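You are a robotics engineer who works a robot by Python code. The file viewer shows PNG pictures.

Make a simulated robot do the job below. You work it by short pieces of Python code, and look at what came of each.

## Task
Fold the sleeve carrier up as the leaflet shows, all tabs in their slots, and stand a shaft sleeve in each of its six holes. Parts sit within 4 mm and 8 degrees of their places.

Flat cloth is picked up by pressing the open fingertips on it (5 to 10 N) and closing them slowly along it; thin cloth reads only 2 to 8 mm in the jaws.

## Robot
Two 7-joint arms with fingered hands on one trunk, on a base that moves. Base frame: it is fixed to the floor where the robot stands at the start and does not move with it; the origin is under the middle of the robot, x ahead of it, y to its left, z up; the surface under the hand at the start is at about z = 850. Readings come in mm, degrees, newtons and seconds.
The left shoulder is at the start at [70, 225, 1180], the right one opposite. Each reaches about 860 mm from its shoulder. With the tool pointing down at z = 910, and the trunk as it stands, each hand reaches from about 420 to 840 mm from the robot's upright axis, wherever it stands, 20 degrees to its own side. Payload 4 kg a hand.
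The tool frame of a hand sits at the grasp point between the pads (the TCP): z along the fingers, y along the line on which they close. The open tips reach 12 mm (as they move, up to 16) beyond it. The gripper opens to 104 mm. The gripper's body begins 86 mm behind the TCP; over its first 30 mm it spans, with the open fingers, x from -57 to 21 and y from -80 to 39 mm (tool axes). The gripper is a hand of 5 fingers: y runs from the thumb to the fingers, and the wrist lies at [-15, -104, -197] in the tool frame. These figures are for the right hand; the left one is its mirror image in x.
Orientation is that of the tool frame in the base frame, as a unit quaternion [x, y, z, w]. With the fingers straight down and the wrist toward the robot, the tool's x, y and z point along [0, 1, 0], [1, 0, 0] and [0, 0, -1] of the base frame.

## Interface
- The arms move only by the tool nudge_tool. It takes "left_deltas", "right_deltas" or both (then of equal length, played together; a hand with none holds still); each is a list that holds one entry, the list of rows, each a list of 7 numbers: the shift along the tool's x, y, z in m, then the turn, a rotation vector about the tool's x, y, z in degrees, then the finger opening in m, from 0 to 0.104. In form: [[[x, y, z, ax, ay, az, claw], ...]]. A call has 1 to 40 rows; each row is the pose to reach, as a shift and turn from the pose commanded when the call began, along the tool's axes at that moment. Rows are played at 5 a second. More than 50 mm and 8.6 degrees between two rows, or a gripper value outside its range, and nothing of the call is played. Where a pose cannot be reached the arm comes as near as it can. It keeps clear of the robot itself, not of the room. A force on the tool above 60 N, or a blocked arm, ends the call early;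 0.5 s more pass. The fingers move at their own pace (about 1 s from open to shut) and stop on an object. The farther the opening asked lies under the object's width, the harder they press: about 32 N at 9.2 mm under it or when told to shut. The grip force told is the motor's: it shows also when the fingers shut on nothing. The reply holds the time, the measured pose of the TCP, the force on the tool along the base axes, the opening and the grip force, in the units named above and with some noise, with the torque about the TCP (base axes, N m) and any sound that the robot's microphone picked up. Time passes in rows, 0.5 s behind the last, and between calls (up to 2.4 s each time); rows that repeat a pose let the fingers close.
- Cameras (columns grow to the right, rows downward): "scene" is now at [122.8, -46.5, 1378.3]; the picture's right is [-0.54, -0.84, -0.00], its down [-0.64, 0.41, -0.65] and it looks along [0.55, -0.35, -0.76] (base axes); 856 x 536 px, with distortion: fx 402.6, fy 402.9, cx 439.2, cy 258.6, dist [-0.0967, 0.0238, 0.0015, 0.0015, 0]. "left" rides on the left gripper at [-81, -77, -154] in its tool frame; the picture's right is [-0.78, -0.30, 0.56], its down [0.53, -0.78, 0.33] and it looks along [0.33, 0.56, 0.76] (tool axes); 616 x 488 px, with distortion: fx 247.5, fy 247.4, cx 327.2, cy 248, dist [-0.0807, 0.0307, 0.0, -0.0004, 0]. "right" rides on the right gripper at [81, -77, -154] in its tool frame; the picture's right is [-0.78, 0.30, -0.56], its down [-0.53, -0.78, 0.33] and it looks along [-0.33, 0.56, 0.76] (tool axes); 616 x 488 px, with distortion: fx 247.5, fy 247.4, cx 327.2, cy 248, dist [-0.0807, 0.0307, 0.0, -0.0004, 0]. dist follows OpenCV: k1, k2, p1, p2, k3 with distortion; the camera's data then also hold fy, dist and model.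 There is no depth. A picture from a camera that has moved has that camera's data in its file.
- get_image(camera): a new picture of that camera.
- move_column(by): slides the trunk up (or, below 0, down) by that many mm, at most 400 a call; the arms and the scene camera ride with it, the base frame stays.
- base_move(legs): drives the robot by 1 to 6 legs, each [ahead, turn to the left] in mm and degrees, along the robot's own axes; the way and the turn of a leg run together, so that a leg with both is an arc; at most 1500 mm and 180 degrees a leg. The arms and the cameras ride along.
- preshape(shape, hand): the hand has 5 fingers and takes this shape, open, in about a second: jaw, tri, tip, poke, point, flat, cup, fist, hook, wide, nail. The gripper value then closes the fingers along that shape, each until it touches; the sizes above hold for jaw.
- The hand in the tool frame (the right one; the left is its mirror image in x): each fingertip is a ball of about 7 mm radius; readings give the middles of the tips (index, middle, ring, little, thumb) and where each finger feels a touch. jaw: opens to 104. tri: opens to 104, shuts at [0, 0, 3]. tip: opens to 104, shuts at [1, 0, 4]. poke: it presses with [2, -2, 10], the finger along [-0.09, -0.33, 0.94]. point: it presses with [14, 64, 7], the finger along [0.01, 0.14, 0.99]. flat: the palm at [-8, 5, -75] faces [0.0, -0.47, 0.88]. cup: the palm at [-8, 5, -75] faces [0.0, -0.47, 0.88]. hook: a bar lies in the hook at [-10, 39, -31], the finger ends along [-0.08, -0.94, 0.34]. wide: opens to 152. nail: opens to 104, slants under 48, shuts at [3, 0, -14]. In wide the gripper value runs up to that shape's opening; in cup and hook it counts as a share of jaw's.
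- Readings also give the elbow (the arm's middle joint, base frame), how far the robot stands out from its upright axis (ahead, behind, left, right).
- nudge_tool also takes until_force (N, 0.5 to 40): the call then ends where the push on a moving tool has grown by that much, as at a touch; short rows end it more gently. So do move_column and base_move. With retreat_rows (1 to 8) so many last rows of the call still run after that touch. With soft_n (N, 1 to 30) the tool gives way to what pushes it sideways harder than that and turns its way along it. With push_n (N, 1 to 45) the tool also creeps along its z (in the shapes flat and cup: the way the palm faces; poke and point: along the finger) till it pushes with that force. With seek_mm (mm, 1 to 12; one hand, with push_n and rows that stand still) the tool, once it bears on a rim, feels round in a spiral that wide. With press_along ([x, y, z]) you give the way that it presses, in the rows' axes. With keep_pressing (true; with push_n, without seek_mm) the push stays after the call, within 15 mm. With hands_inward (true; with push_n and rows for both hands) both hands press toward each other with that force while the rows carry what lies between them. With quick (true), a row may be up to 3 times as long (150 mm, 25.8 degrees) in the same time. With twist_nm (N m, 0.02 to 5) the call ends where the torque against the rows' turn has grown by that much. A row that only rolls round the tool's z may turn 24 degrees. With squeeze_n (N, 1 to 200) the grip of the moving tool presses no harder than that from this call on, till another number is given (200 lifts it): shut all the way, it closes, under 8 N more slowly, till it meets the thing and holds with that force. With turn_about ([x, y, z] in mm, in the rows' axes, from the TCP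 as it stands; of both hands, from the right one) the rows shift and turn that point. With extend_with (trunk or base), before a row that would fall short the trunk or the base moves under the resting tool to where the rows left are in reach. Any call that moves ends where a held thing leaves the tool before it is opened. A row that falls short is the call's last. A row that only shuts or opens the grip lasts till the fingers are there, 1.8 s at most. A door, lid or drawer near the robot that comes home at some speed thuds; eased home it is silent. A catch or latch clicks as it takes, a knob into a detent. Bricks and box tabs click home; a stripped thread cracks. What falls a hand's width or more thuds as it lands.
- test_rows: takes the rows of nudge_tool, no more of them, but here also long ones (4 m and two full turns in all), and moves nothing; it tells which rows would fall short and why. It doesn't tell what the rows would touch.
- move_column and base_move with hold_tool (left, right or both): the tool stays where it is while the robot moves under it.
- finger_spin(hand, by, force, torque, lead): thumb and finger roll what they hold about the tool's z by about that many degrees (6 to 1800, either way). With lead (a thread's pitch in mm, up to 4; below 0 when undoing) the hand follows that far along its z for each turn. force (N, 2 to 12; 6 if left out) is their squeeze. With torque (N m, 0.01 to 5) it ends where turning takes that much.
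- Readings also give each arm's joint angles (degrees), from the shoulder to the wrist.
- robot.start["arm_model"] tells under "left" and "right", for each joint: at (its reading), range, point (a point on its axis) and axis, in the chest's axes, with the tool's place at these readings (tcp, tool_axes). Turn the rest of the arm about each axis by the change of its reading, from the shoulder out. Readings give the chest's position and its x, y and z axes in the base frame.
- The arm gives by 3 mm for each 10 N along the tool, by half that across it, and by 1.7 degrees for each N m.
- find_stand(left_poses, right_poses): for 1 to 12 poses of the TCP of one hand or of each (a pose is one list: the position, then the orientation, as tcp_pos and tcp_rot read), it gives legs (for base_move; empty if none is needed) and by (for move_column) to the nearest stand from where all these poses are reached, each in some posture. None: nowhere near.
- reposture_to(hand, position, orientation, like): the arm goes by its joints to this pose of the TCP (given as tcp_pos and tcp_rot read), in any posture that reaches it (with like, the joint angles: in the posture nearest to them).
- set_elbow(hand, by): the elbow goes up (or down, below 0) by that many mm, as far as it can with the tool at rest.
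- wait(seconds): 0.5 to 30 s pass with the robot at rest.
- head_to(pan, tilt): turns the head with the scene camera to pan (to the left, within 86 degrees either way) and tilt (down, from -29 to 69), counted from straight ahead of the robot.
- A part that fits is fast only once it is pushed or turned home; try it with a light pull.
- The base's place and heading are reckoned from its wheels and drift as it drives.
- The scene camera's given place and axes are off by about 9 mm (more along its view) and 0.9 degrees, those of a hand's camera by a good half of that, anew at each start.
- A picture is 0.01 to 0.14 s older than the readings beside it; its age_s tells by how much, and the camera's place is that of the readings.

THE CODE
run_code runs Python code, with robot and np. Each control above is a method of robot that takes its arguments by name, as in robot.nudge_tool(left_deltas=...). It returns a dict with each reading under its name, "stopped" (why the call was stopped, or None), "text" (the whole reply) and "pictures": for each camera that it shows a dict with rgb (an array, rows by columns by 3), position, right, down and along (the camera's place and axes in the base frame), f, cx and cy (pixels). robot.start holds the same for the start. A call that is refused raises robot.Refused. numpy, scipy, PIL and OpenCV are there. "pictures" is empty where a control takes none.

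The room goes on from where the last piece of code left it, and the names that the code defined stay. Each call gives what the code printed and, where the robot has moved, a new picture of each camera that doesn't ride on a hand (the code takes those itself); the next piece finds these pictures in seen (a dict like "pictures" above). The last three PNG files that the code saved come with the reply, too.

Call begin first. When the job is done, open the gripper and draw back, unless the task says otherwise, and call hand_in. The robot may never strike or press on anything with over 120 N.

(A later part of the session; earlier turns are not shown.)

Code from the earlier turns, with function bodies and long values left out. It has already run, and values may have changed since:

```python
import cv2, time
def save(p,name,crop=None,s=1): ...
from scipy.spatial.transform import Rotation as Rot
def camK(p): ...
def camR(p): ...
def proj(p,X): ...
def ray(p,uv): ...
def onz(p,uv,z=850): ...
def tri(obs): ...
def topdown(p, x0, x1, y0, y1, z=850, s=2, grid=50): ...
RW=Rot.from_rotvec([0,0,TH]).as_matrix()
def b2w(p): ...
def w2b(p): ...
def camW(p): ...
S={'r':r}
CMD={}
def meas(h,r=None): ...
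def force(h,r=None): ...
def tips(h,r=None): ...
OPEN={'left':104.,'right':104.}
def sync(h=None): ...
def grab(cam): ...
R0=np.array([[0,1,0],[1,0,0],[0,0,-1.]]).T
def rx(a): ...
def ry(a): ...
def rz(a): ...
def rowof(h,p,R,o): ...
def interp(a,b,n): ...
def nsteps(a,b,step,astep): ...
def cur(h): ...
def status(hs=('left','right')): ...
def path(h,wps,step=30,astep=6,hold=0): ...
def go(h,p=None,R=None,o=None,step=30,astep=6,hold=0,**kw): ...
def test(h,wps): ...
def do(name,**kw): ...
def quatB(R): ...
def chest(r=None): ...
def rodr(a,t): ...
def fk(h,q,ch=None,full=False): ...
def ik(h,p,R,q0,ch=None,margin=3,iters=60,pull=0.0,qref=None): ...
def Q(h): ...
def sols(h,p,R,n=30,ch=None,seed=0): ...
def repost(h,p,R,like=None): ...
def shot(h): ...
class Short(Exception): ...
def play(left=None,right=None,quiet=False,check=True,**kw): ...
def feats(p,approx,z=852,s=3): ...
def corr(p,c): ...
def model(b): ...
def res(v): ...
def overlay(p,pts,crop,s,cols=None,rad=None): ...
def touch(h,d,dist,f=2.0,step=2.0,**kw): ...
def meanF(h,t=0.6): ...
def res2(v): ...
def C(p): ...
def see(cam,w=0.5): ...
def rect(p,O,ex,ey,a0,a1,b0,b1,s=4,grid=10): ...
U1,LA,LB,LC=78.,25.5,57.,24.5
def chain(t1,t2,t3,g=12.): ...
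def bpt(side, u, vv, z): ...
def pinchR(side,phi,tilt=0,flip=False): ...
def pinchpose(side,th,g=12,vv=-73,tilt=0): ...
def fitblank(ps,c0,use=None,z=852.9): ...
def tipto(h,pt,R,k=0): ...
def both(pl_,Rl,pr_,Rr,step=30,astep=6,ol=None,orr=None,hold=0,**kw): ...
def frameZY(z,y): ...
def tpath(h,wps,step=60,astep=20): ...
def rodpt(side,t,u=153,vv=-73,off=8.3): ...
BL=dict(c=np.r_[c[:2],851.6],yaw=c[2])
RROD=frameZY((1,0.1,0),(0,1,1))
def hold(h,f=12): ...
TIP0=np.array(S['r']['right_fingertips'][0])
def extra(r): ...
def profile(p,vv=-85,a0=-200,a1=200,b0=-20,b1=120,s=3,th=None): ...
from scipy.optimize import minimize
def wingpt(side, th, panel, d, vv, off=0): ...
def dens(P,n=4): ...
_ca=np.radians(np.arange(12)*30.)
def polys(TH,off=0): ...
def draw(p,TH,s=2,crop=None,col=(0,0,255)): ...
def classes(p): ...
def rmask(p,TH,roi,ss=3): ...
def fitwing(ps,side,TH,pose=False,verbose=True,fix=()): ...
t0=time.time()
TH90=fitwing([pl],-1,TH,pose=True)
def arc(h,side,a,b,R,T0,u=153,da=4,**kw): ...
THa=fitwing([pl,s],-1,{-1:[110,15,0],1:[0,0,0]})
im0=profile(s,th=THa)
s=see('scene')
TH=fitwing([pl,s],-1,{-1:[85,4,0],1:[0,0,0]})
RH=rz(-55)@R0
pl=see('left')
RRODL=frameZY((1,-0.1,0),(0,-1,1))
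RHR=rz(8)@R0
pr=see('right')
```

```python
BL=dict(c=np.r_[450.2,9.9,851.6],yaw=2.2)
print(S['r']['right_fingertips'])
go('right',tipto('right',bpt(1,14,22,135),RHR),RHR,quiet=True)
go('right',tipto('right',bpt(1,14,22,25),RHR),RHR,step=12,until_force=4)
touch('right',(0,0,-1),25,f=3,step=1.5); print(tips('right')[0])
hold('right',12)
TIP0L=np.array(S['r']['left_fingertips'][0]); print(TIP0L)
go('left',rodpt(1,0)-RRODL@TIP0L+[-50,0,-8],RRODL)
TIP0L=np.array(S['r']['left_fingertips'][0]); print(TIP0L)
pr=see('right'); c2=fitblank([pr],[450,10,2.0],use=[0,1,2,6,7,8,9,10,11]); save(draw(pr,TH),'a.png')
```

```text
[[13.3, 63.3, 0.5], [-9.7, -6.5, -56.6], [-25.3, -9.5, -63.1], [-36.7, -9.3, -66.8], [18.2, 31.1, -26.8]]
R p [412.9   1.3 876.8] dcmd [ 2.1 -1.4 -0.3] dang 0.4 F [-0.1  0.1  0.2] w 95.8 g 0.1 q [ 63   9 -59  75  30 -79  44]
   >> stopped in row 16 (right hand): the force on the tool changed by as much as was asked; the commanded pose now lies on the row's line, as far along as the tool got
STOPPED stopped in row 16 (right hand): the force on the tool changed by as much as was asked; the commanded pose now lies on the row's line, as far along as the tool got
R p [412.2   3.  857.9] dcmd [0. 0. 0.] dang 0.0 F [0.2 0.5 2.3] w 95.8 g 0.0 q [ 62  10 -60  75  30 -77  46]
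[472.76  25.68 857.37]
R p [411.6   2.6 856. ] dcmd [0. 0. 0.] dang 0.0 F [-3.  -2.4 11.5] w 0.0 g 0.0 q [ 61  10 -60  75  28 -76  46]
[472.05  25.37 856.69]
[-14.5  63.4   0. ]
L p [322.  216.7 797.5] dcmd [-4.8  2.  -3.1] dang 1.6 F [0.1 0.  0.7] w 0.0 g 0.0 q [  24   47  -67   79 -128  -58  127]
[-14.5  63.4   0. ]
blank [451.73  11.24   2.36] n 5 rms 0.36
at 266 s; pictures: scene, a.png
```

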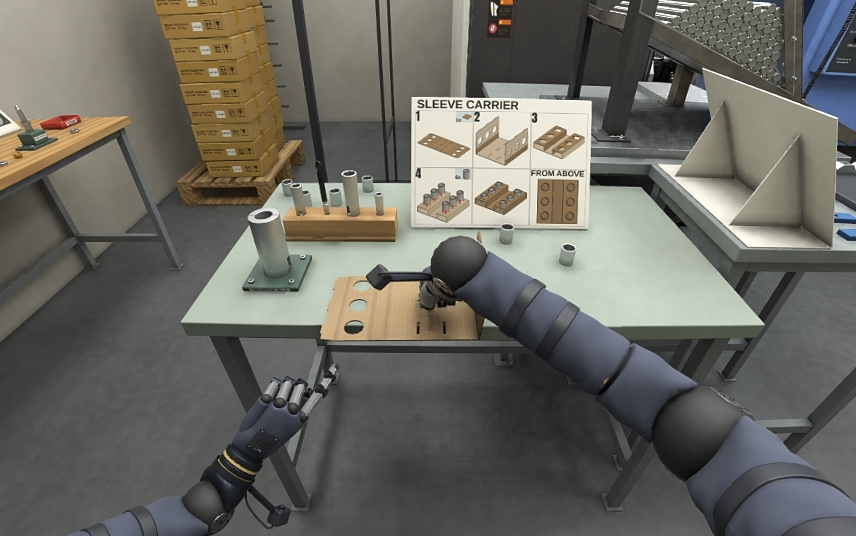

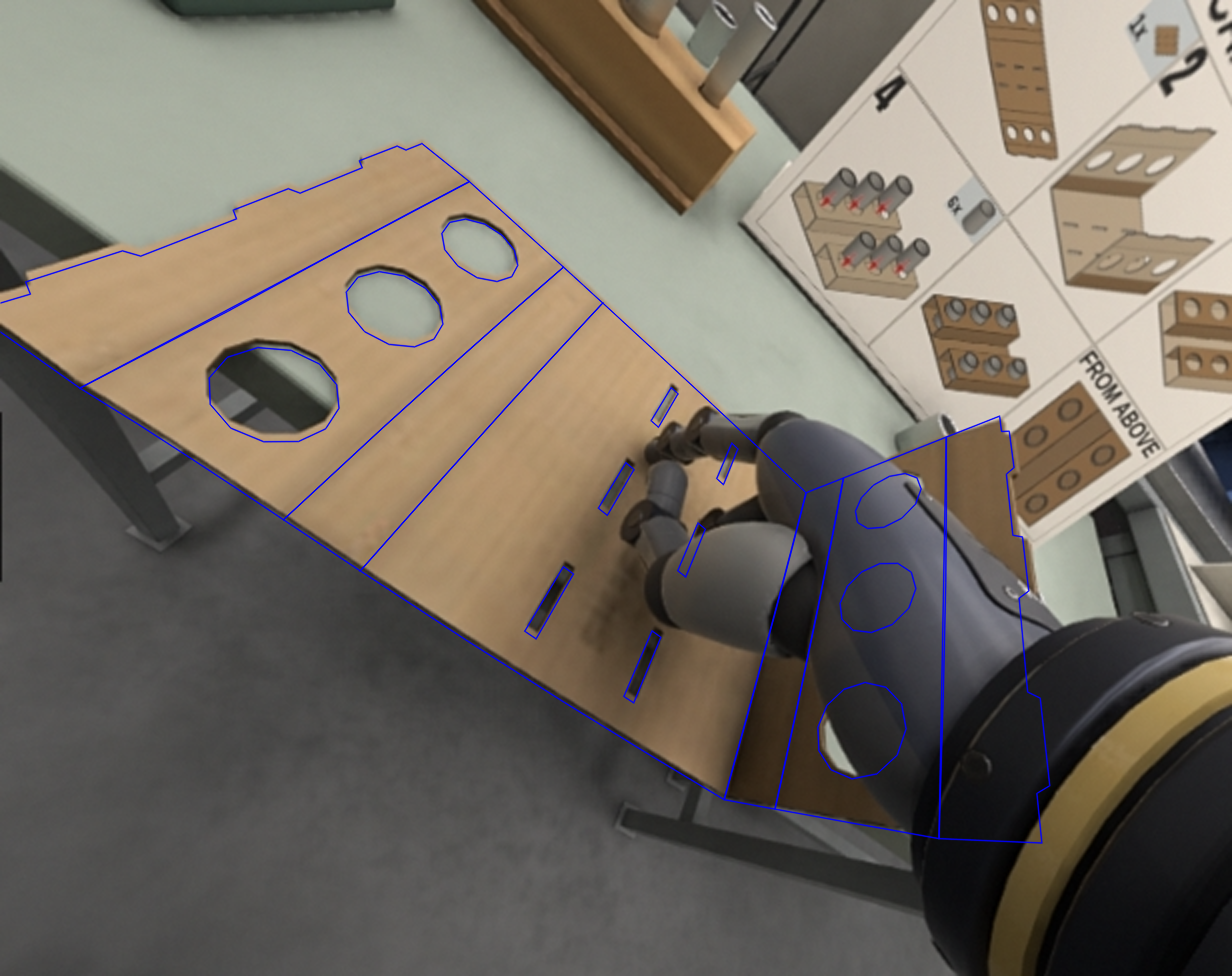

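```python
BL=dict(c=np.r_[451,10.5,851.6],yaw=2.3)
go('left',rodpt(1,0)-RRODL@TIP0L+[0,0,-6],RRODL,step=10,until_force=5,hold=1); print(tips('left')[0])
arc('left',1,-4,45,RRODL,TIP0L); print(meanF('left',1),tips('left')[0],S['r'].get('left_touch'))
arc('left',1,45,100,RRODL,TIP0L); print(meanF('left',1),tips('left')[0],S['r'].get('left_touch'))
s=see('scene'); im0=profile(s); pr=see('right'); save(pr,'b.png',s=1.5)
arc('left',1,100,50,RRODL,TIP0L)
s=see('scene'); pr=see('right')
TH=fitwing([pr,s],1,{-1:[85,2,0],1:[68,3,0]})
save(np.vstack([im0,profile(s,th=TH)]),'a.png')
```

```text
L p [374.6 219.7 798.2] dcmd [-2.8  4.5 -4.4] dang 1.8 F [-0.8  0.1 -0.4] w 0.0 g 0.0 q [  30   42  -68   69 -130  -58  133]
[369.72 164.14 831.73]
[-0.28  1.18 -1.49] [368.77 146.92 893.75] [[-10.8, 69.0, 4.7], None, None, None, None]
[-0.53  1.65  0.32] [373.22  78.97 920.78] [[-19.3, 67.6, 5.1], None, None, None, None]
wing 1 [62.7  5.1 -2. ] BL [451.   10.5 851.6] 2.3
at 282 s; pictures: scene, b.png, a.png
```

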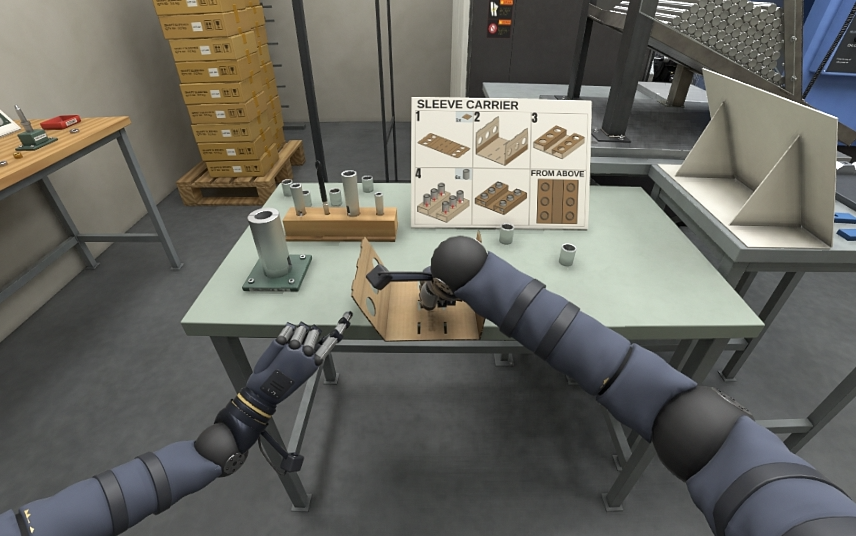

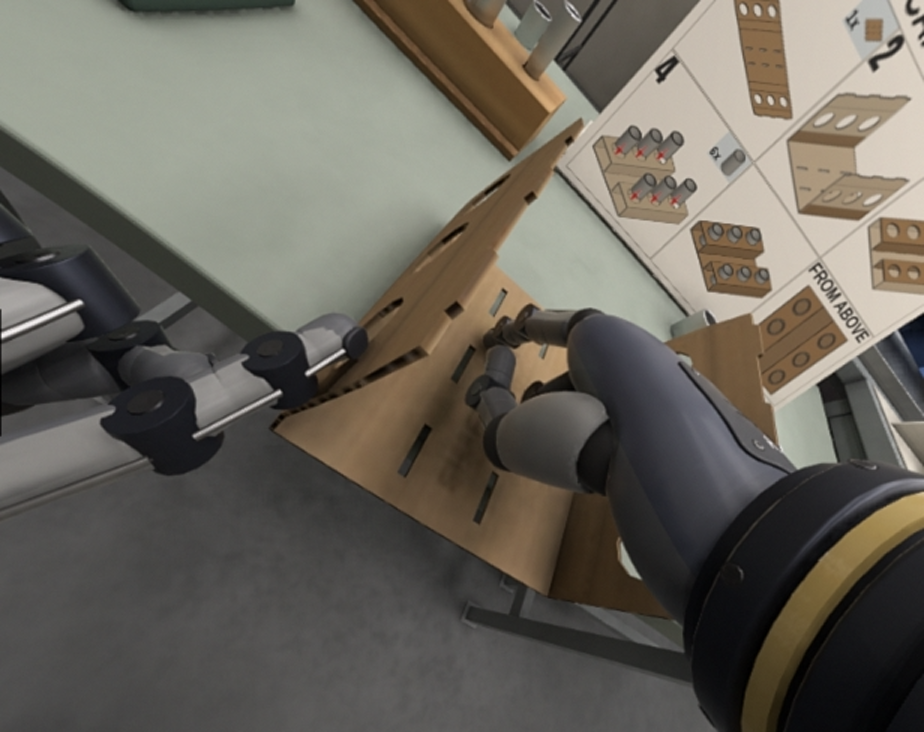

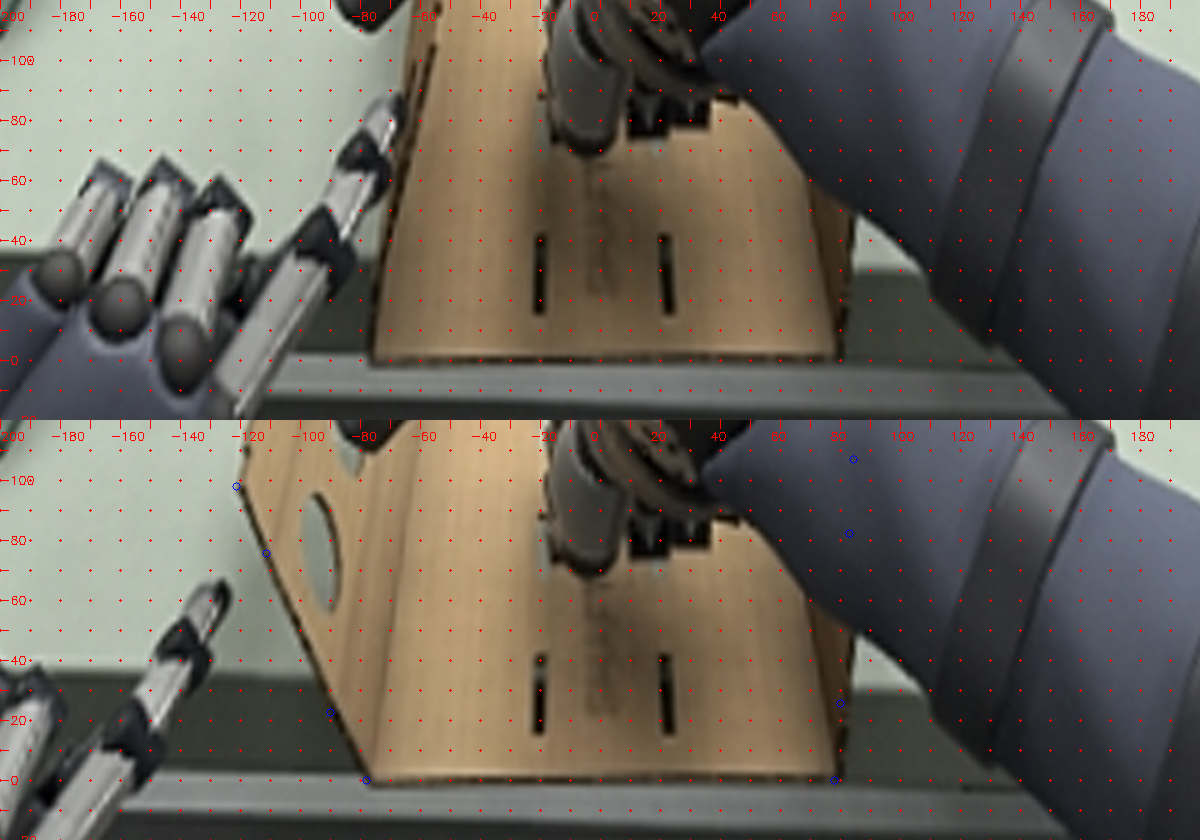

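```python
go('left',CMD['left'][0]+[-70,40,0],quiet=True); do('wait',seconds=0.5); sync('left')
sync('right'); go('right',CMD['right'][0]+[0,0,20],step=5,quiet=True); do('wait',seconds=0.5); sync('right')
go('right',CMD['right'][0]+[0,0,115],RHR,step=20,until_force=4,quiet=True)
go('right',(300,-200,1010),rz(20)@ry(-15)@R0,quiet=True)
pr=see('right')
do('preshape',shape='tri',hand='right'); OPEN['right']=104
go('left',(290,240,950),frameZY((1,-0.1,-1),(1,-1,1)),quiet=True)
RHL=rz(-15)@ry(10)@R0
go('left',(320,100,1010),RHL)
pl=see('left'); s=see('scene')
c=fitblank([pl,pr],[450,10,2.0],use=[6,7,8,9,10,11]); BL=dict(c=np.r_[c[:2],851.6],yaw=c[2])
TH=fitwing([pl,pr],-1,TH,pose=True); TH=fitwing([pl,pr],1,TH)
save(np.hstack([draw(pl,TH,1.4),draw(pr,TH,1.4)]),'a.png')
```

```text
L p [ 322.2   97.4 1008.4] dcmd [ 2.2 -2.6 -1.6] dang 0.5 F [ 0.3 -0.5  0.5] w 96.0 g 0.1 q [ 86  32 -70  97  69 -90  46]
blank [443.18   8.9    2.86] n 12 rms 1.03
wing -1 [86.1 -0.1 -1.3] BL [443.1   8.5 851.6] 3.01
wing 1 [60.4  8.4 -3.6] BL [443.1   8.5 851.6] 3.01
at 304 s; pictures: scene, a.png
```

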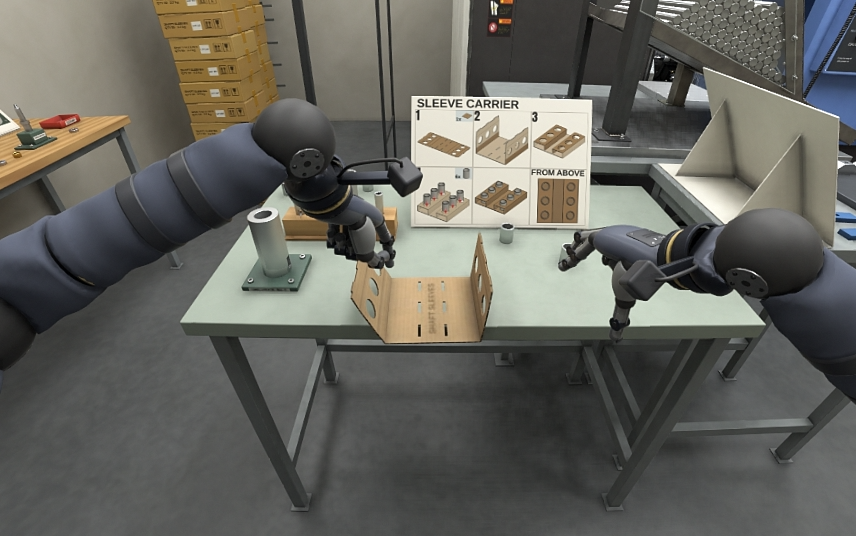

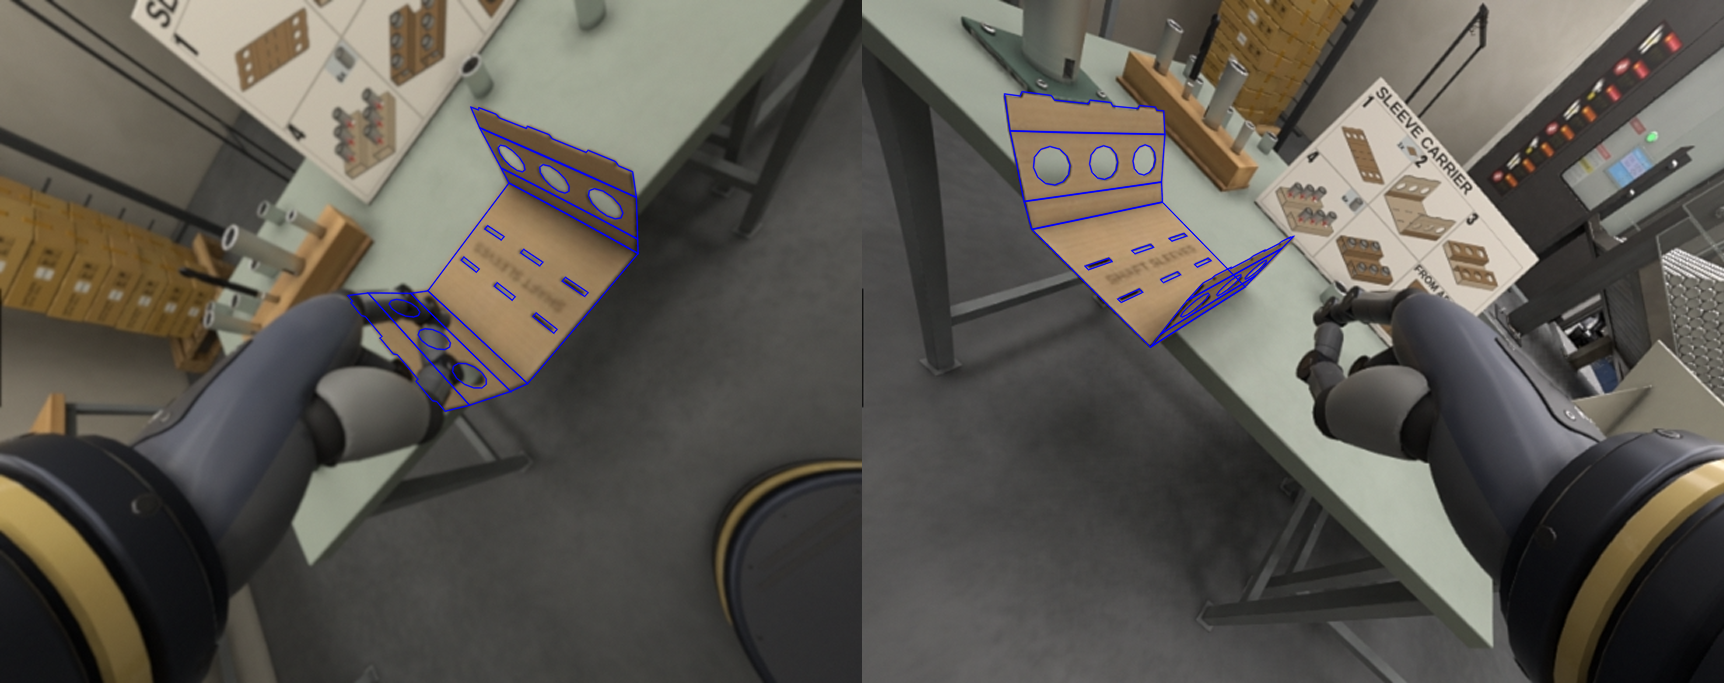

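```python
print(S['r']['left_fingertips'])
go('left',tipto('left',bpt(1,13,22,140),RHL),RHL,quiet=True)
go('left',tipto('left',bpt(1,13,22,25),RHL),RHL,step=12,until_force=4)
touch('left',(0,0,-1),25,f=3,step=1.5); print(tips('left')[0])
hold('left',14); print(S['r']['left_fingertips'])
def pinchpose(side,th,g=11,vv=-72,lag=0):
    P,phi=chain(*th,g); R=pinchR(side,phi+lag)
    return bpt(side,P[5,0],vv,P[5,1])-R@np.array([0,0,3.5]),R
p0,Rp=pinchpose(-1,TH[-1])
Rup=frameZY((1,0,0),(0,0,1))
w=[((270,-200,980),frameZY((1,0,-0.6),(0,0,1))),((270,-140,950),Rup),(p0+[-70,0,0],Rp),(p0,Rp)]+[pinchpose(-1,th,lag=10) for th in [(80,8,40),(75,15,80),(75,15,115),(65,60,100),(62,110,95),(88,88,90)]]
print(tpath('right',w))
```

```text
[[-13.7, 62.5, -0.1], [10.2, -7.7, -57.5], [24.7, -9.4, -62.7], [37.0, -10.5, -66.6], [-17.1, 30.6, -27.4]]
L p [409.1  51.8 886.5] dcmd [ 0.6 -0.  -0.9] dang 0.5 F [0.2 0.8 0.3] w 96.0 g 0.0 q [ 77  18 -76  70  59 -73  37]
   >> stopped in row 14 (left hand): the force on the tool changed by as much as was asked; the commanded pose now lies on the row's line, as far along as the tool got
STOPPED stopped in row 14 (left hand): the force on the tool changed by as much as was asked; the commanded pose now lies on the row's line, as far along as the tool got
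L p [409.6  50.5 869.6] dcmd [0. 0. 0.] dang 0.0 F [-0.4  0.9  1.8] w 0.0 g 0.0 q [ 76  18 -77  70  58 -72  37]
[465.41  21.87 858.86]
L p [409.4  50.3 867.6] dcmd [0. 0. 0.] dang 0.0 F [-4.1  1.8 11.6] w 96.1 g 0.1 q [ 75  18 -76  71  57 -70  38]
[466.46  19.95 858.33]
[[-14.7, 63.6, -0.3], [10.2, -7.7, -57.5], [24.7, -9.4, -62.7], [37.0, -10.5, -66.6], [-17.1, 30.6, -27.4]]
every row is in reach
at 321 s; pictures: scene
```

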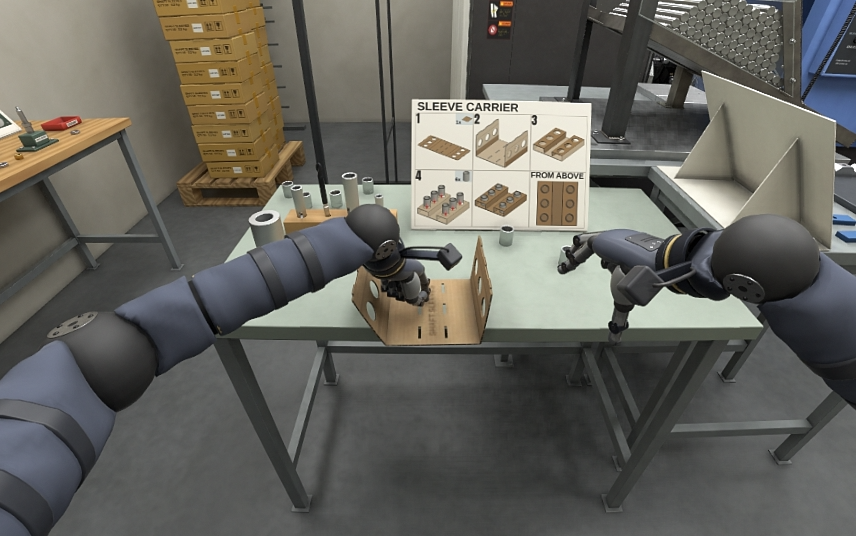

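```python
go('right',*w[0],o=30,quiet=True); go('right',*w[1],quiet=True); go('right',p0+[-45,0,0],Rp,hold=2)
print(S['r']['right_fingertips'])
pl=see('left'); pr=see('right')
TH=fitwing([pl,pr],-1,TH,pose=True)
save(draw(pr,TH,2),'a.png'); save(draw(pl,TH,2),'b.png')
print(meanF('left',1))
```

```text
R p [327.1 -78.6 944.2] dcmd [-0.1  1.5 -0.7] dang 0.1 F [ 0.   0.4 -0.6] w 28.2 g 0.1 q [ 17  -2 -45 101 -73 -85 160]
[[8.1, 21.9, 4.6], [-9.0, 22.2, 4.2], [-24.9, -8.3, -54.7], [-36.1, -8.3, -61.9], [-0.5, -22.5, 3.1]]
wing -1 [84.4  1.8  0.2] BL [445.3   7.4 851.6] 2.73
[-4.47  2.5  14.06]
at 333 s; pictures: scene, a.png, b.png
```

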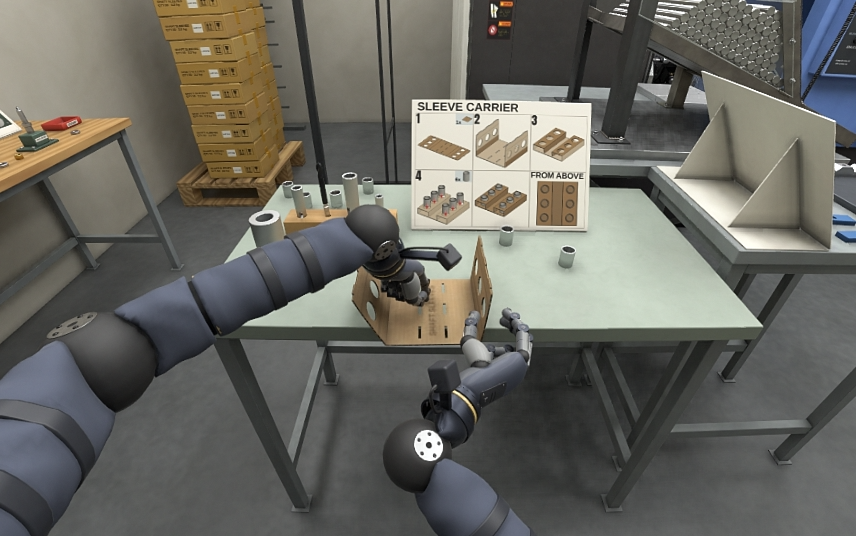

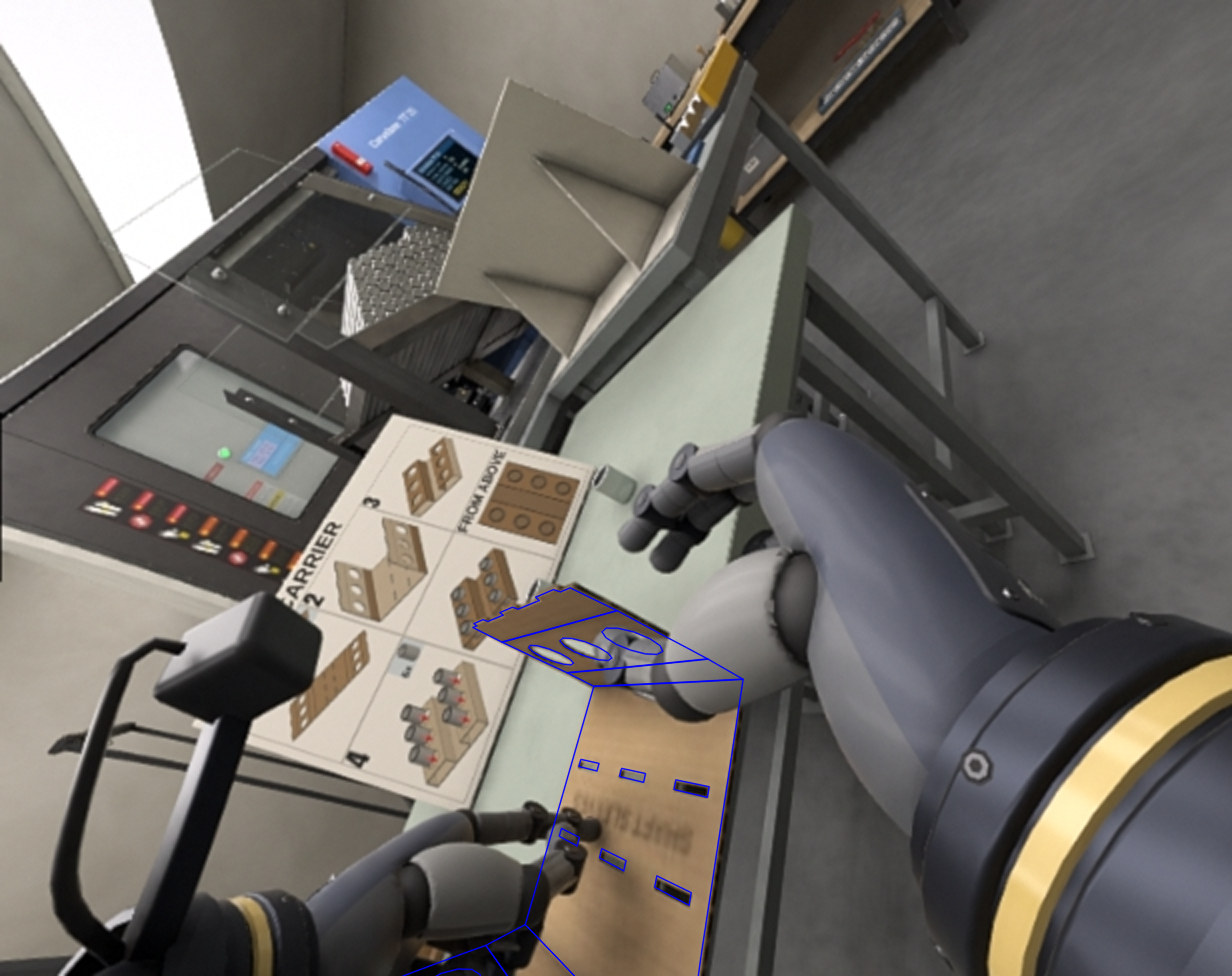

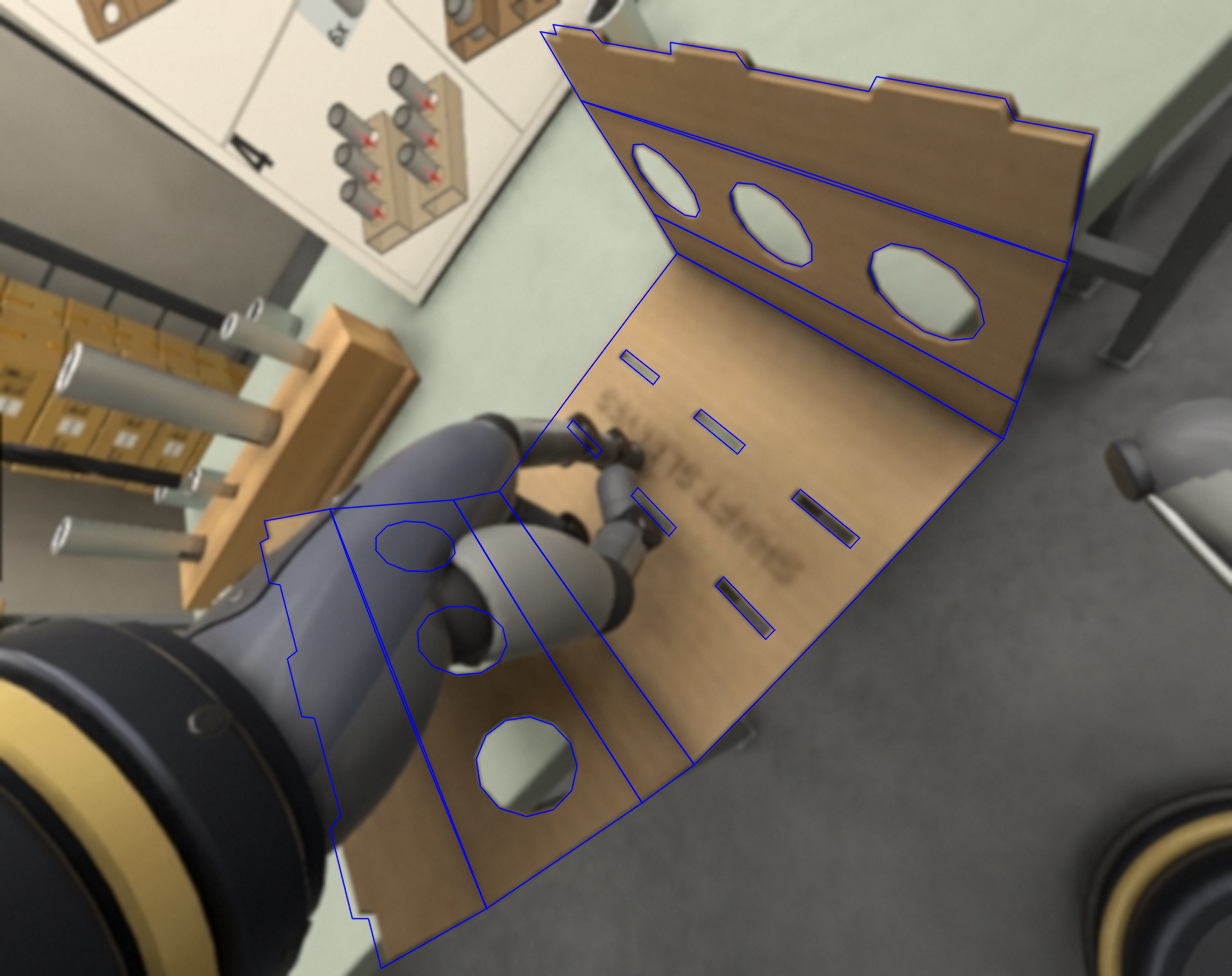

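```python
G=11.5
p0,Rp=pinchpose(-1,TH[-1],g=G,vv=-71)
go('right',p0,Rp,step=8,until_force=4,hold=1)
p_,R_=meas('right'); print('err',p_-p0)
go('right',o=10,hold=2,quiet=True)
go('right',o=0,hold=3,squeeze_n=25)
def local(side,X):
    L=(np.atleast_2d(X)-BL['c'])@rz(BL['yaw']); return np.c_[side*L[:,1],L[:,2],L[:,0]]  # u,z,v
print(meanF('right',1),S['r']['right_fingertips'],S['r'].get('right_touch'),S['r']['right_gripper_width'],S['r']['right_grip_force'])
print(local(-1,tips('right')[[0,1,4]]),chain(*TH[-1],G)[0])
pl=see('left'); pr=see('right')
save(np.hstack([draw(pr,TH,4,(220,220,420,420)),draw(pl,TH,4,(416,0,616,200))]),'a.png')
```

```text
R p [373.9 -80.  946.3] dcmd [-1.1  1.   1. ] dang 0.2 F [-0.5  0.6 -0.6] w 28.2 g 0.1 q [ 25  -1 -45  92 -68 -84 163]
err [-1.05  1.05  0.98]
R p [374.8 -79.4 946.5] dcmd [-0.1  1.7  1.2] dang 0.1 F [ 1.9 -0.6  0.7] w 6.6 g 24.7 q [ 25  -1 -45  92 -68 -84 163]
[0.77 0.01 1.6 ] [[7.3, 8.5, 2.9], [-9.4, 8.9, 2.4], [-24.5, -5.3, -64.5], [-36.3, -4.9, -69.8], [0.4, -4.2, 0.2]] [[9.0, 3.4, 2.5], [-10.9, 2.6, 1.8], None, None, [-0.8, 1.1, -0.4]] 6.6 25.7
[[ 92.44 101.54 -71.58]
 [ 91.77  84.85 -72.06]
 [ 79.32  95.47 -74.28]] [[ 78.     0.  ]
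 [ 80.51  25.38]
 [ 84.34  82.25]
 [ 85.92 106.7 ]
 [ 86.11 109.69]
 [ 85.08  93.72]]
at 341 s; pictures: scene, a.png
```

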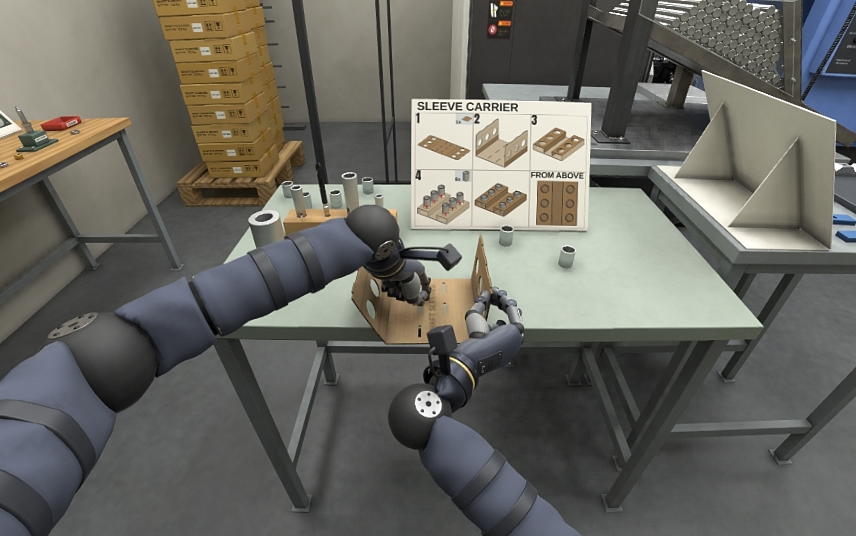

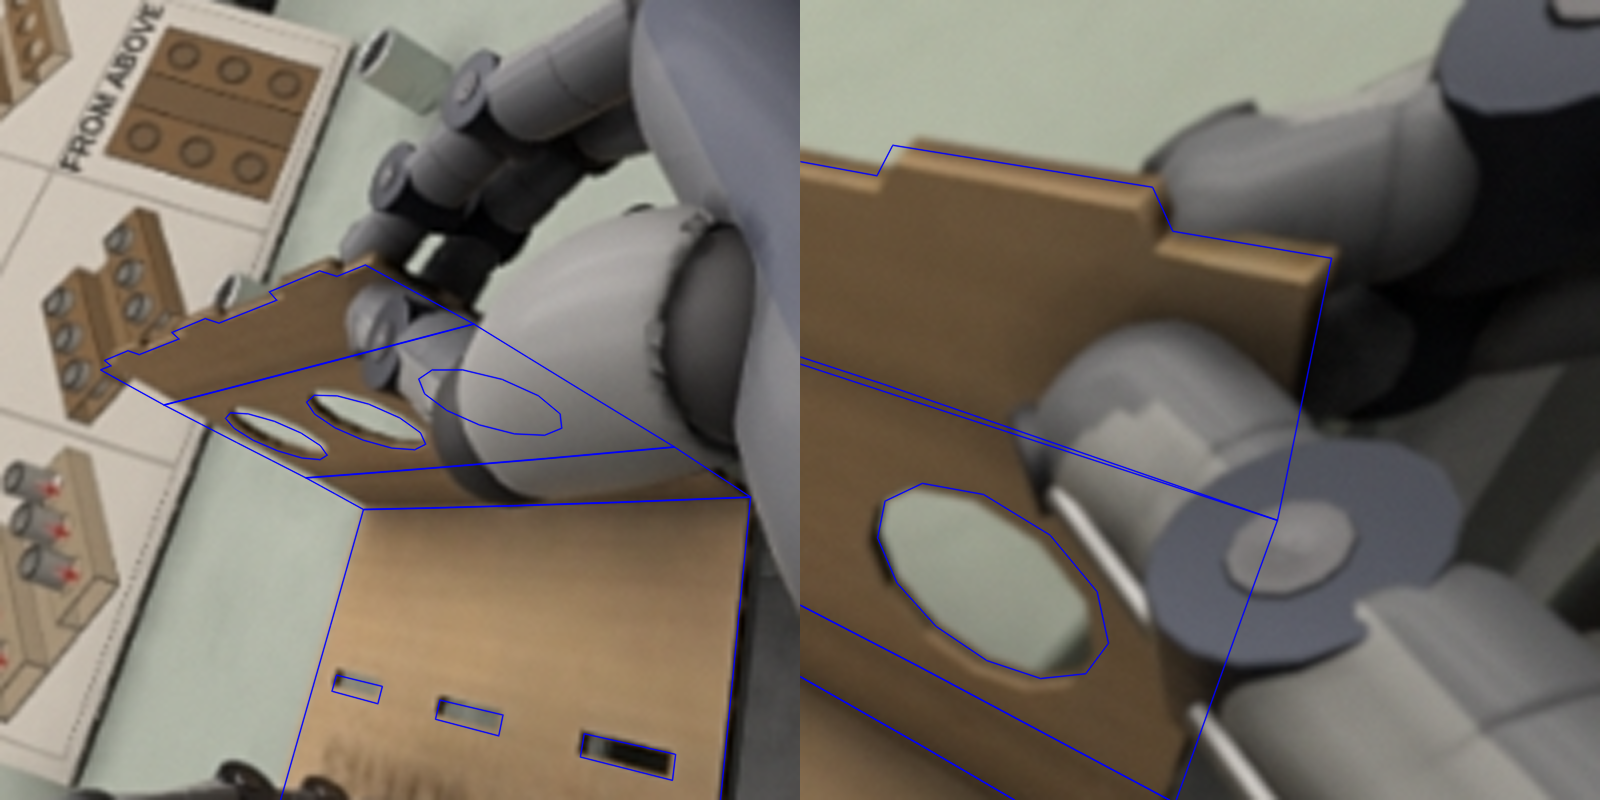

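```python
GR=dict(g=12.5,vv=-72.5,t=np.array([0,2.2,2.0]))
def gpose(side,st):
    P,phi=chain(*st[:3],GR['g']); R=pinchR(side,phi+st[3])
    return bpt(side,P[5,0],GR['vv'],P[5,1])-R@GR['t'],R
ST=np.r_[TH[-1],0.]
print(gpose(-1,ST)[0]-CMD['right'][0],gpose(-1,ST)[0]-meas('right')[0])
def roll(h,side,to,da=4,ds=3,f=10,**kw):
    global ST
    to=np.array(to,float); a=gpose(side,ST); b=gpose(side,to)
    n=int(max(np.ceil(abs(to.sum()-ST.sum())/da),np.ceil(np.linalg.norm(a[0]-b[0])/ds),2))
    rows=[gpose(side,ST+(to-ST)*t)+(OPEN[h],) for t in np.arange(1,n+1)/n]
    r=play(**{h:rows},until_force=f,quiet=True,**kw)
    if r['stopped']:
        d=[np.linalg.norm(x[0]-meas(h)[0])+np.degrees(Rot.from_matrix(x[1].T@meas(h)[1]).magnitude()) for x in rows]; ST=ST+(to-ST)*(np.argmin(d)+1)/n
    else: ST=to
    F=meanF(h,1); o='left' if h=='right' else 'right'
    print('ST',ST,'F',F,'Tq',np.array(S['r'][h+'_ft_torque'])@RW,'hold',np.array(S['r'][o+'_mean force'])@RW,'w',S['r'][h+'_gripper_width'],'err',meas(h)[0]-gpose(side,ST)[0])
    print('   tips',[S['r'][h+'_fingertips'][i] for i in(0,1,4)],S['r'].get(h+'_touch'))
    return r
def look(side,guess=None,crops=None,pose=False):
    global TH,pl,pr
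    pl=see('left',0); pr=see('right',0); T=dict(TH); T[side]=list(ST[:3] if guess is None else guess)
    TH=fitwing([pl,pr],side,T,pose=pose)
    def cr(p):
        uv=np.concatenate([proj(p,o) for o,_ in polys({side:TH[side]})[1:]]); c=np.clip((uv.min(0)+uv.max(0))/2,[150,150],[466,338]).astype(int)
        return (c[0]-150,c[1]-150,c[0]+150,c[1]+150)
    save(np.hstack([draw(p,TH,2.7,cr(p)) for p in(pr,pl)]),'a.png')
roll('right',-1,[82,6,25,5]); roll('right',-1,[80,10,55,10])
look(-1)
```

```text
[-0.1   2.13  1.14] [-0.05  0.54  0.06]
ST [82.  6. 25.  5.] F [0.24 0.93 0.19] Tq [ 0.05 -0.03 -0.06] hold [ 2.18 -1.16 13.56] w 6.3 err [-0.41  1.27  1.01]
   tips [[6.1, 10.2, 3.4], [-10.1, 6.4, 2.6], [1.2, -3.8, -0.2]] [[6.9, 6.0, 2.4], [-9.3, 0.8, 2.2], None, None, [0.8, 0.2, 0.0]]
ST [80. 10. 55. 10.] F [0.97 2.01 3.9 ] Tq [ 0.12 -0.06 -0.03] hold [ 2.72 -1.52 13.4 ] w 5.5 err [0.12 2.56 1.11]
   tips [[5.4, 11.0, 4.8], [-7.8, 4.6, 2.3], [1.2, -3.8, -0.2]] [[6.8, 7.3, 3.5], [-6.7, 1.6, 2.5], None, None, [-0.8, -0.6, 0.0]]
wing -1 [86.5  4.2 40.9] BL [445.3   7.4 851.6] 2.73
at 347 s; pictures: scene, a.png
```

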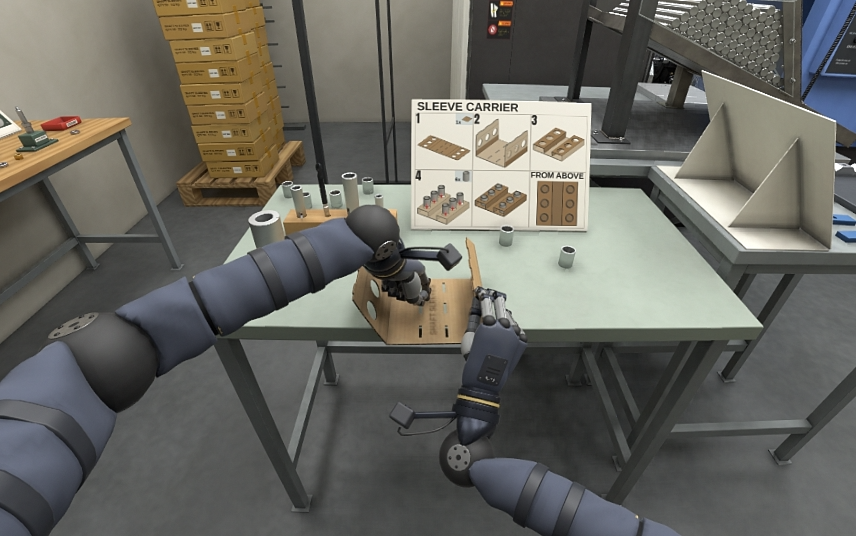

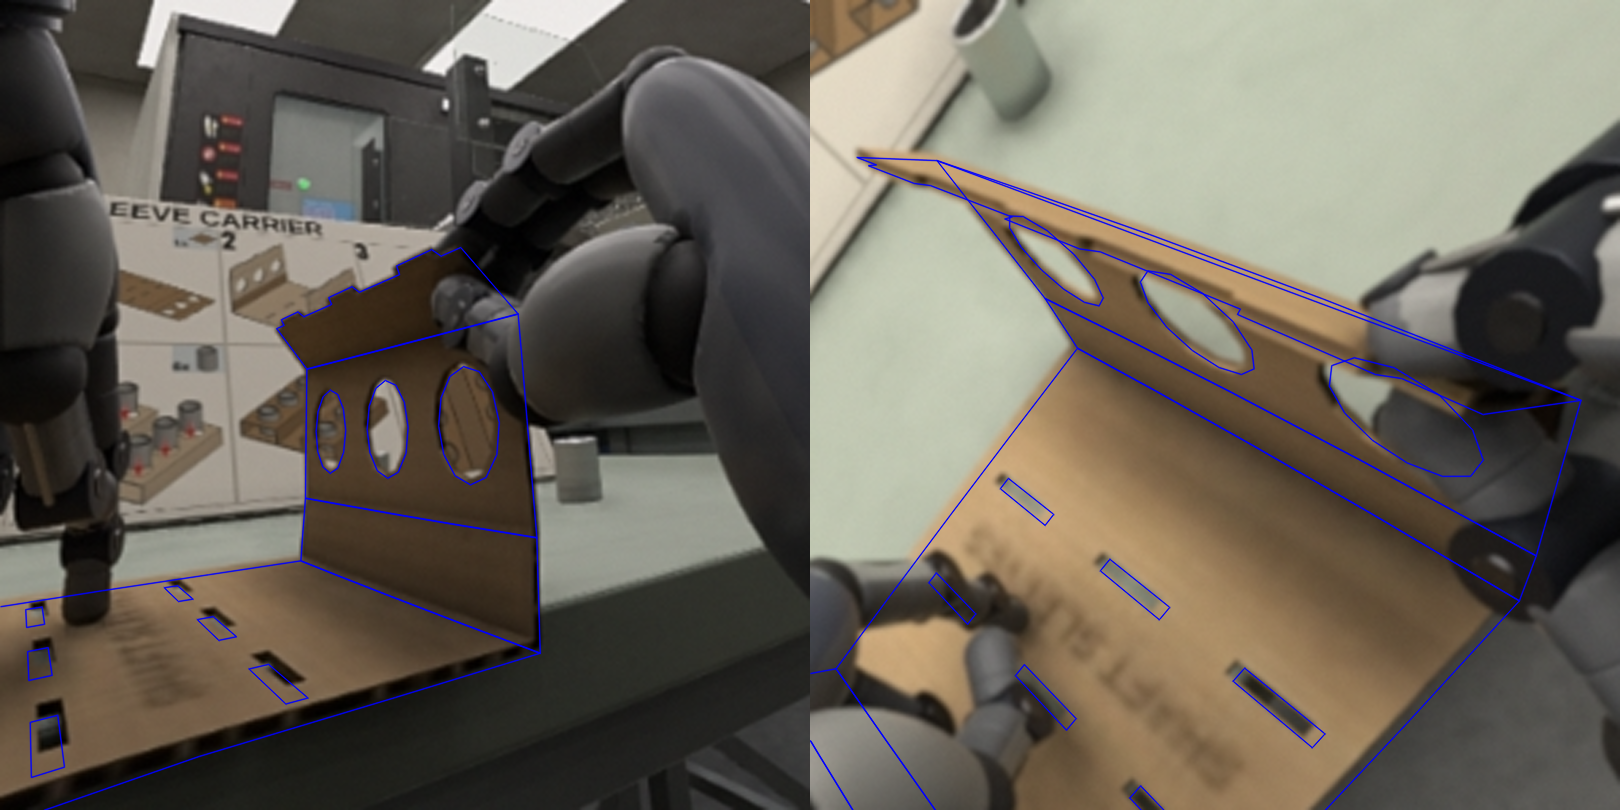

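```python
look(-1,guess=TH[-1],pose=True)
ST=np.r_[TH[-1],ST.sum()-sum(TH[-1])]; print(ST,gpose(-1,ST)[0]-meas('right')[0])
roll('right',-1,[82,10,70,24]); roll('right',-1,[80,12,100,24])
look(-1,pose=True)
```

```text
wing -1 [87.4  4.4 39.8] BL [447.6   6.1 851.6] 2.54
[87.36  4.36 39.82 23.45] [ 1.78 -0.66  1.41]
ST [82. 10. 70. 24.] F [ 0.7   1.45 -0.07] Tq [ 0.16 -0.06  0.01] hold [ 0.42 -1.06 14.21] w 5.5 err [-0.4   2.8  -0.69]
   tips [[5.6, 9.4, 3.9], [-9.1, 6.1, 2.4], [-0.9, -4.0, 1.5]] [[5.9, 7.3, 4.2], [-7.2, 1.0, 2.1], None, None, [-2.1, -0.8, 1.4]]
ST [ 80.  12. 100.  24.] F [ 2.62  3.28 -0.16] Tq [ 0.32  0.   -0.13] hold [-0.32 -2.64 14.67] w 4.3 err [0.19 1.17 0.3 ]
   tips [[7.7, 10.4, 3.3], [-9.4, 4.6, 1.1], [2.5, -4.4, 0.5]] [[9.2, 6.0, 4.0], [-7.4, -1.0, 1.8], None, None, [-1.3, -5.0, -1.5]]
wing -1 [97.2 -4.6 99.8] BL [446.3   1.8 851.6] 5.48
at 354 s; pictures: scene, a.png
```

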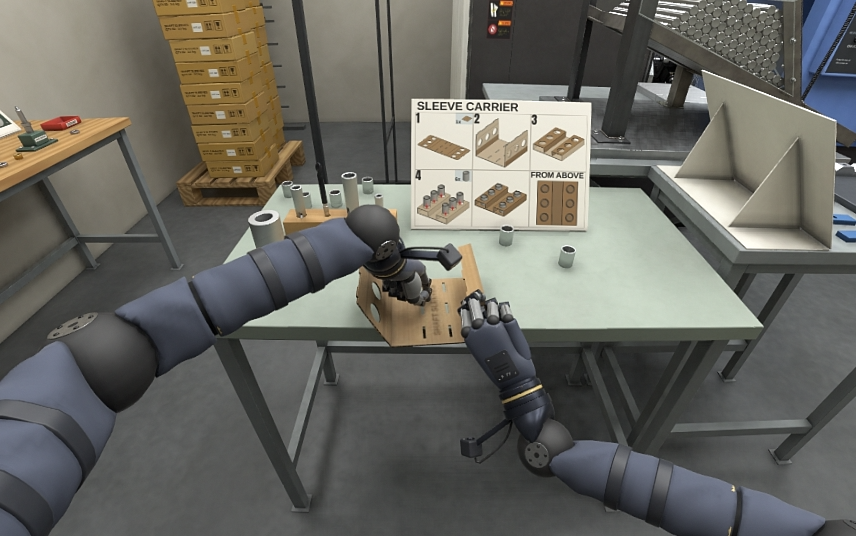

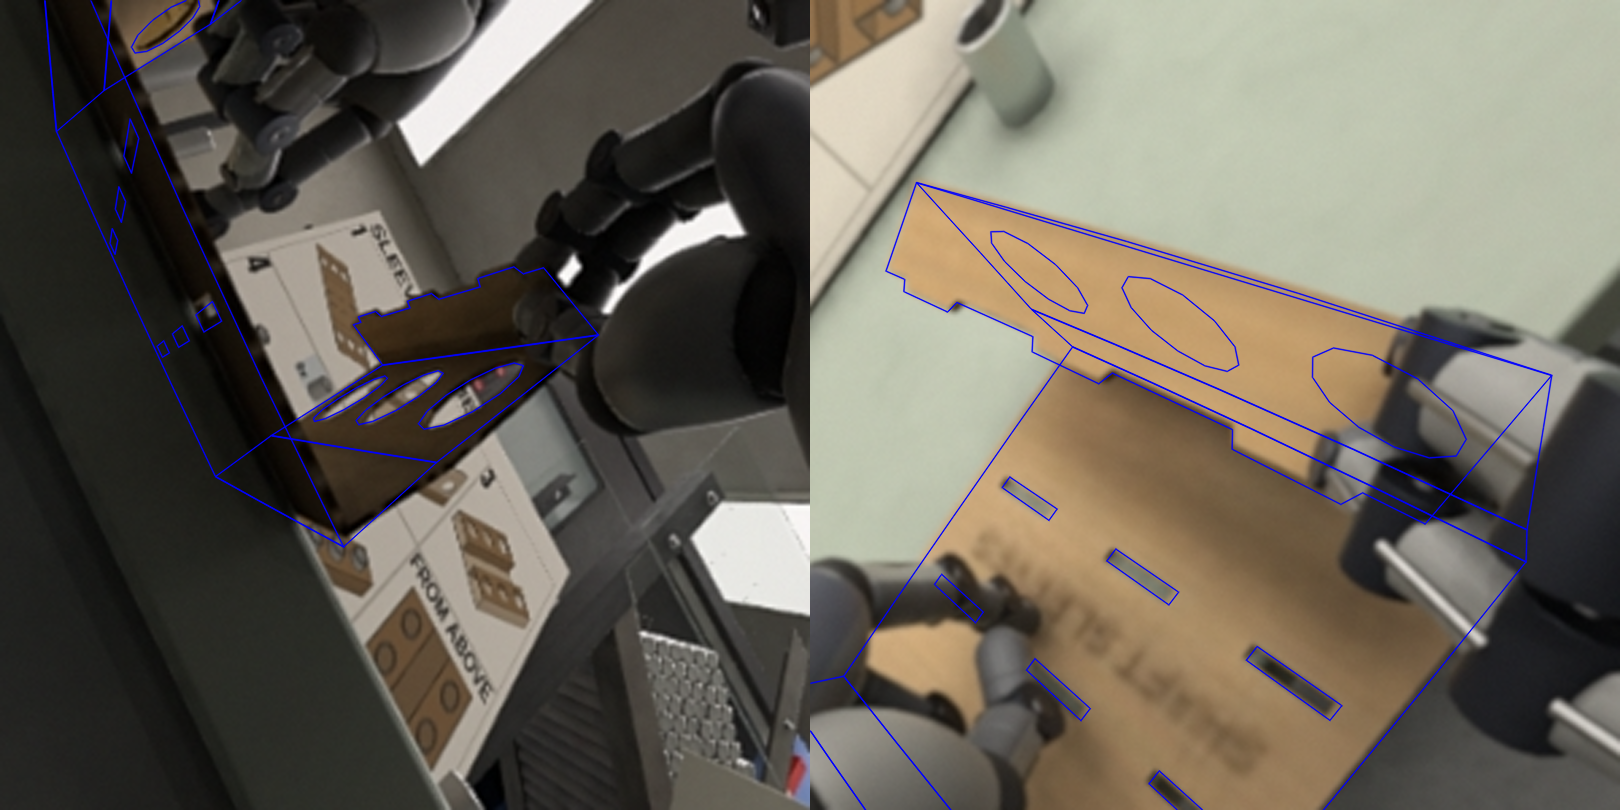

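```python
BL=dict(c=np.r_[447.6,6.1,851.6],yaw=2.54)
roll('right',-1,[82,10,80,10])
hold('left',24)
look(-1,pose=True)
print(meanF('right',1),np.array(S['r']['left_mean force'])@RW,S['r']['left_fingertips'][0])
print(local(-1,tips('right')[[0,1,4]]),chain(*TH[-1],GR['g'])[0])
```

```text
ST [82. 10. 80. 10.] F [1.3  0.17 0.1 ] Tq [ 0.09 -0.01  0.  ] hold [-2.33 -1.06 14.98] w 4.8 err [-0.71  0.33  0.34]
   tips [[8.4, 8.6, 3.9], [-9.0, 7.0, 2.8], [-1.0, -5.5, 0.9]] [[8.9, 4.5, 3.0], [-8.2, 1.8, 2.9], None, None, [-2.6, -0.1, 1.3]]
L p [411.5  47.5 866.5] dcmd [0. 0. 0.] dang 0.0 F [-6.4  1.8 24. ] w 96.0 g 0.0 q [ 74  19 -76  72  55 -68  38]
[467.19  18.5  859.15]
wing -1 [96.5 -5.6 78.6] BL [445.7   2.7 851.6] 5.19
[3.71 0.52 0.03] [-6.18  2.06 23.87] [-13.6, 62.1, 0.2]
[[ 55.69  90.98 -73.09]
 [ 69.62  89.43 -74.08]
 [ 61.44  78.36 -74.73]] [[78.    0.  ]
 [75.11 25.34]
 [74.2  82.33]
 [50.1  86.78]
 [47.15 87.32]
 [61.9  84.6 ]]
at 360 s; pictures: scene, a.png
```

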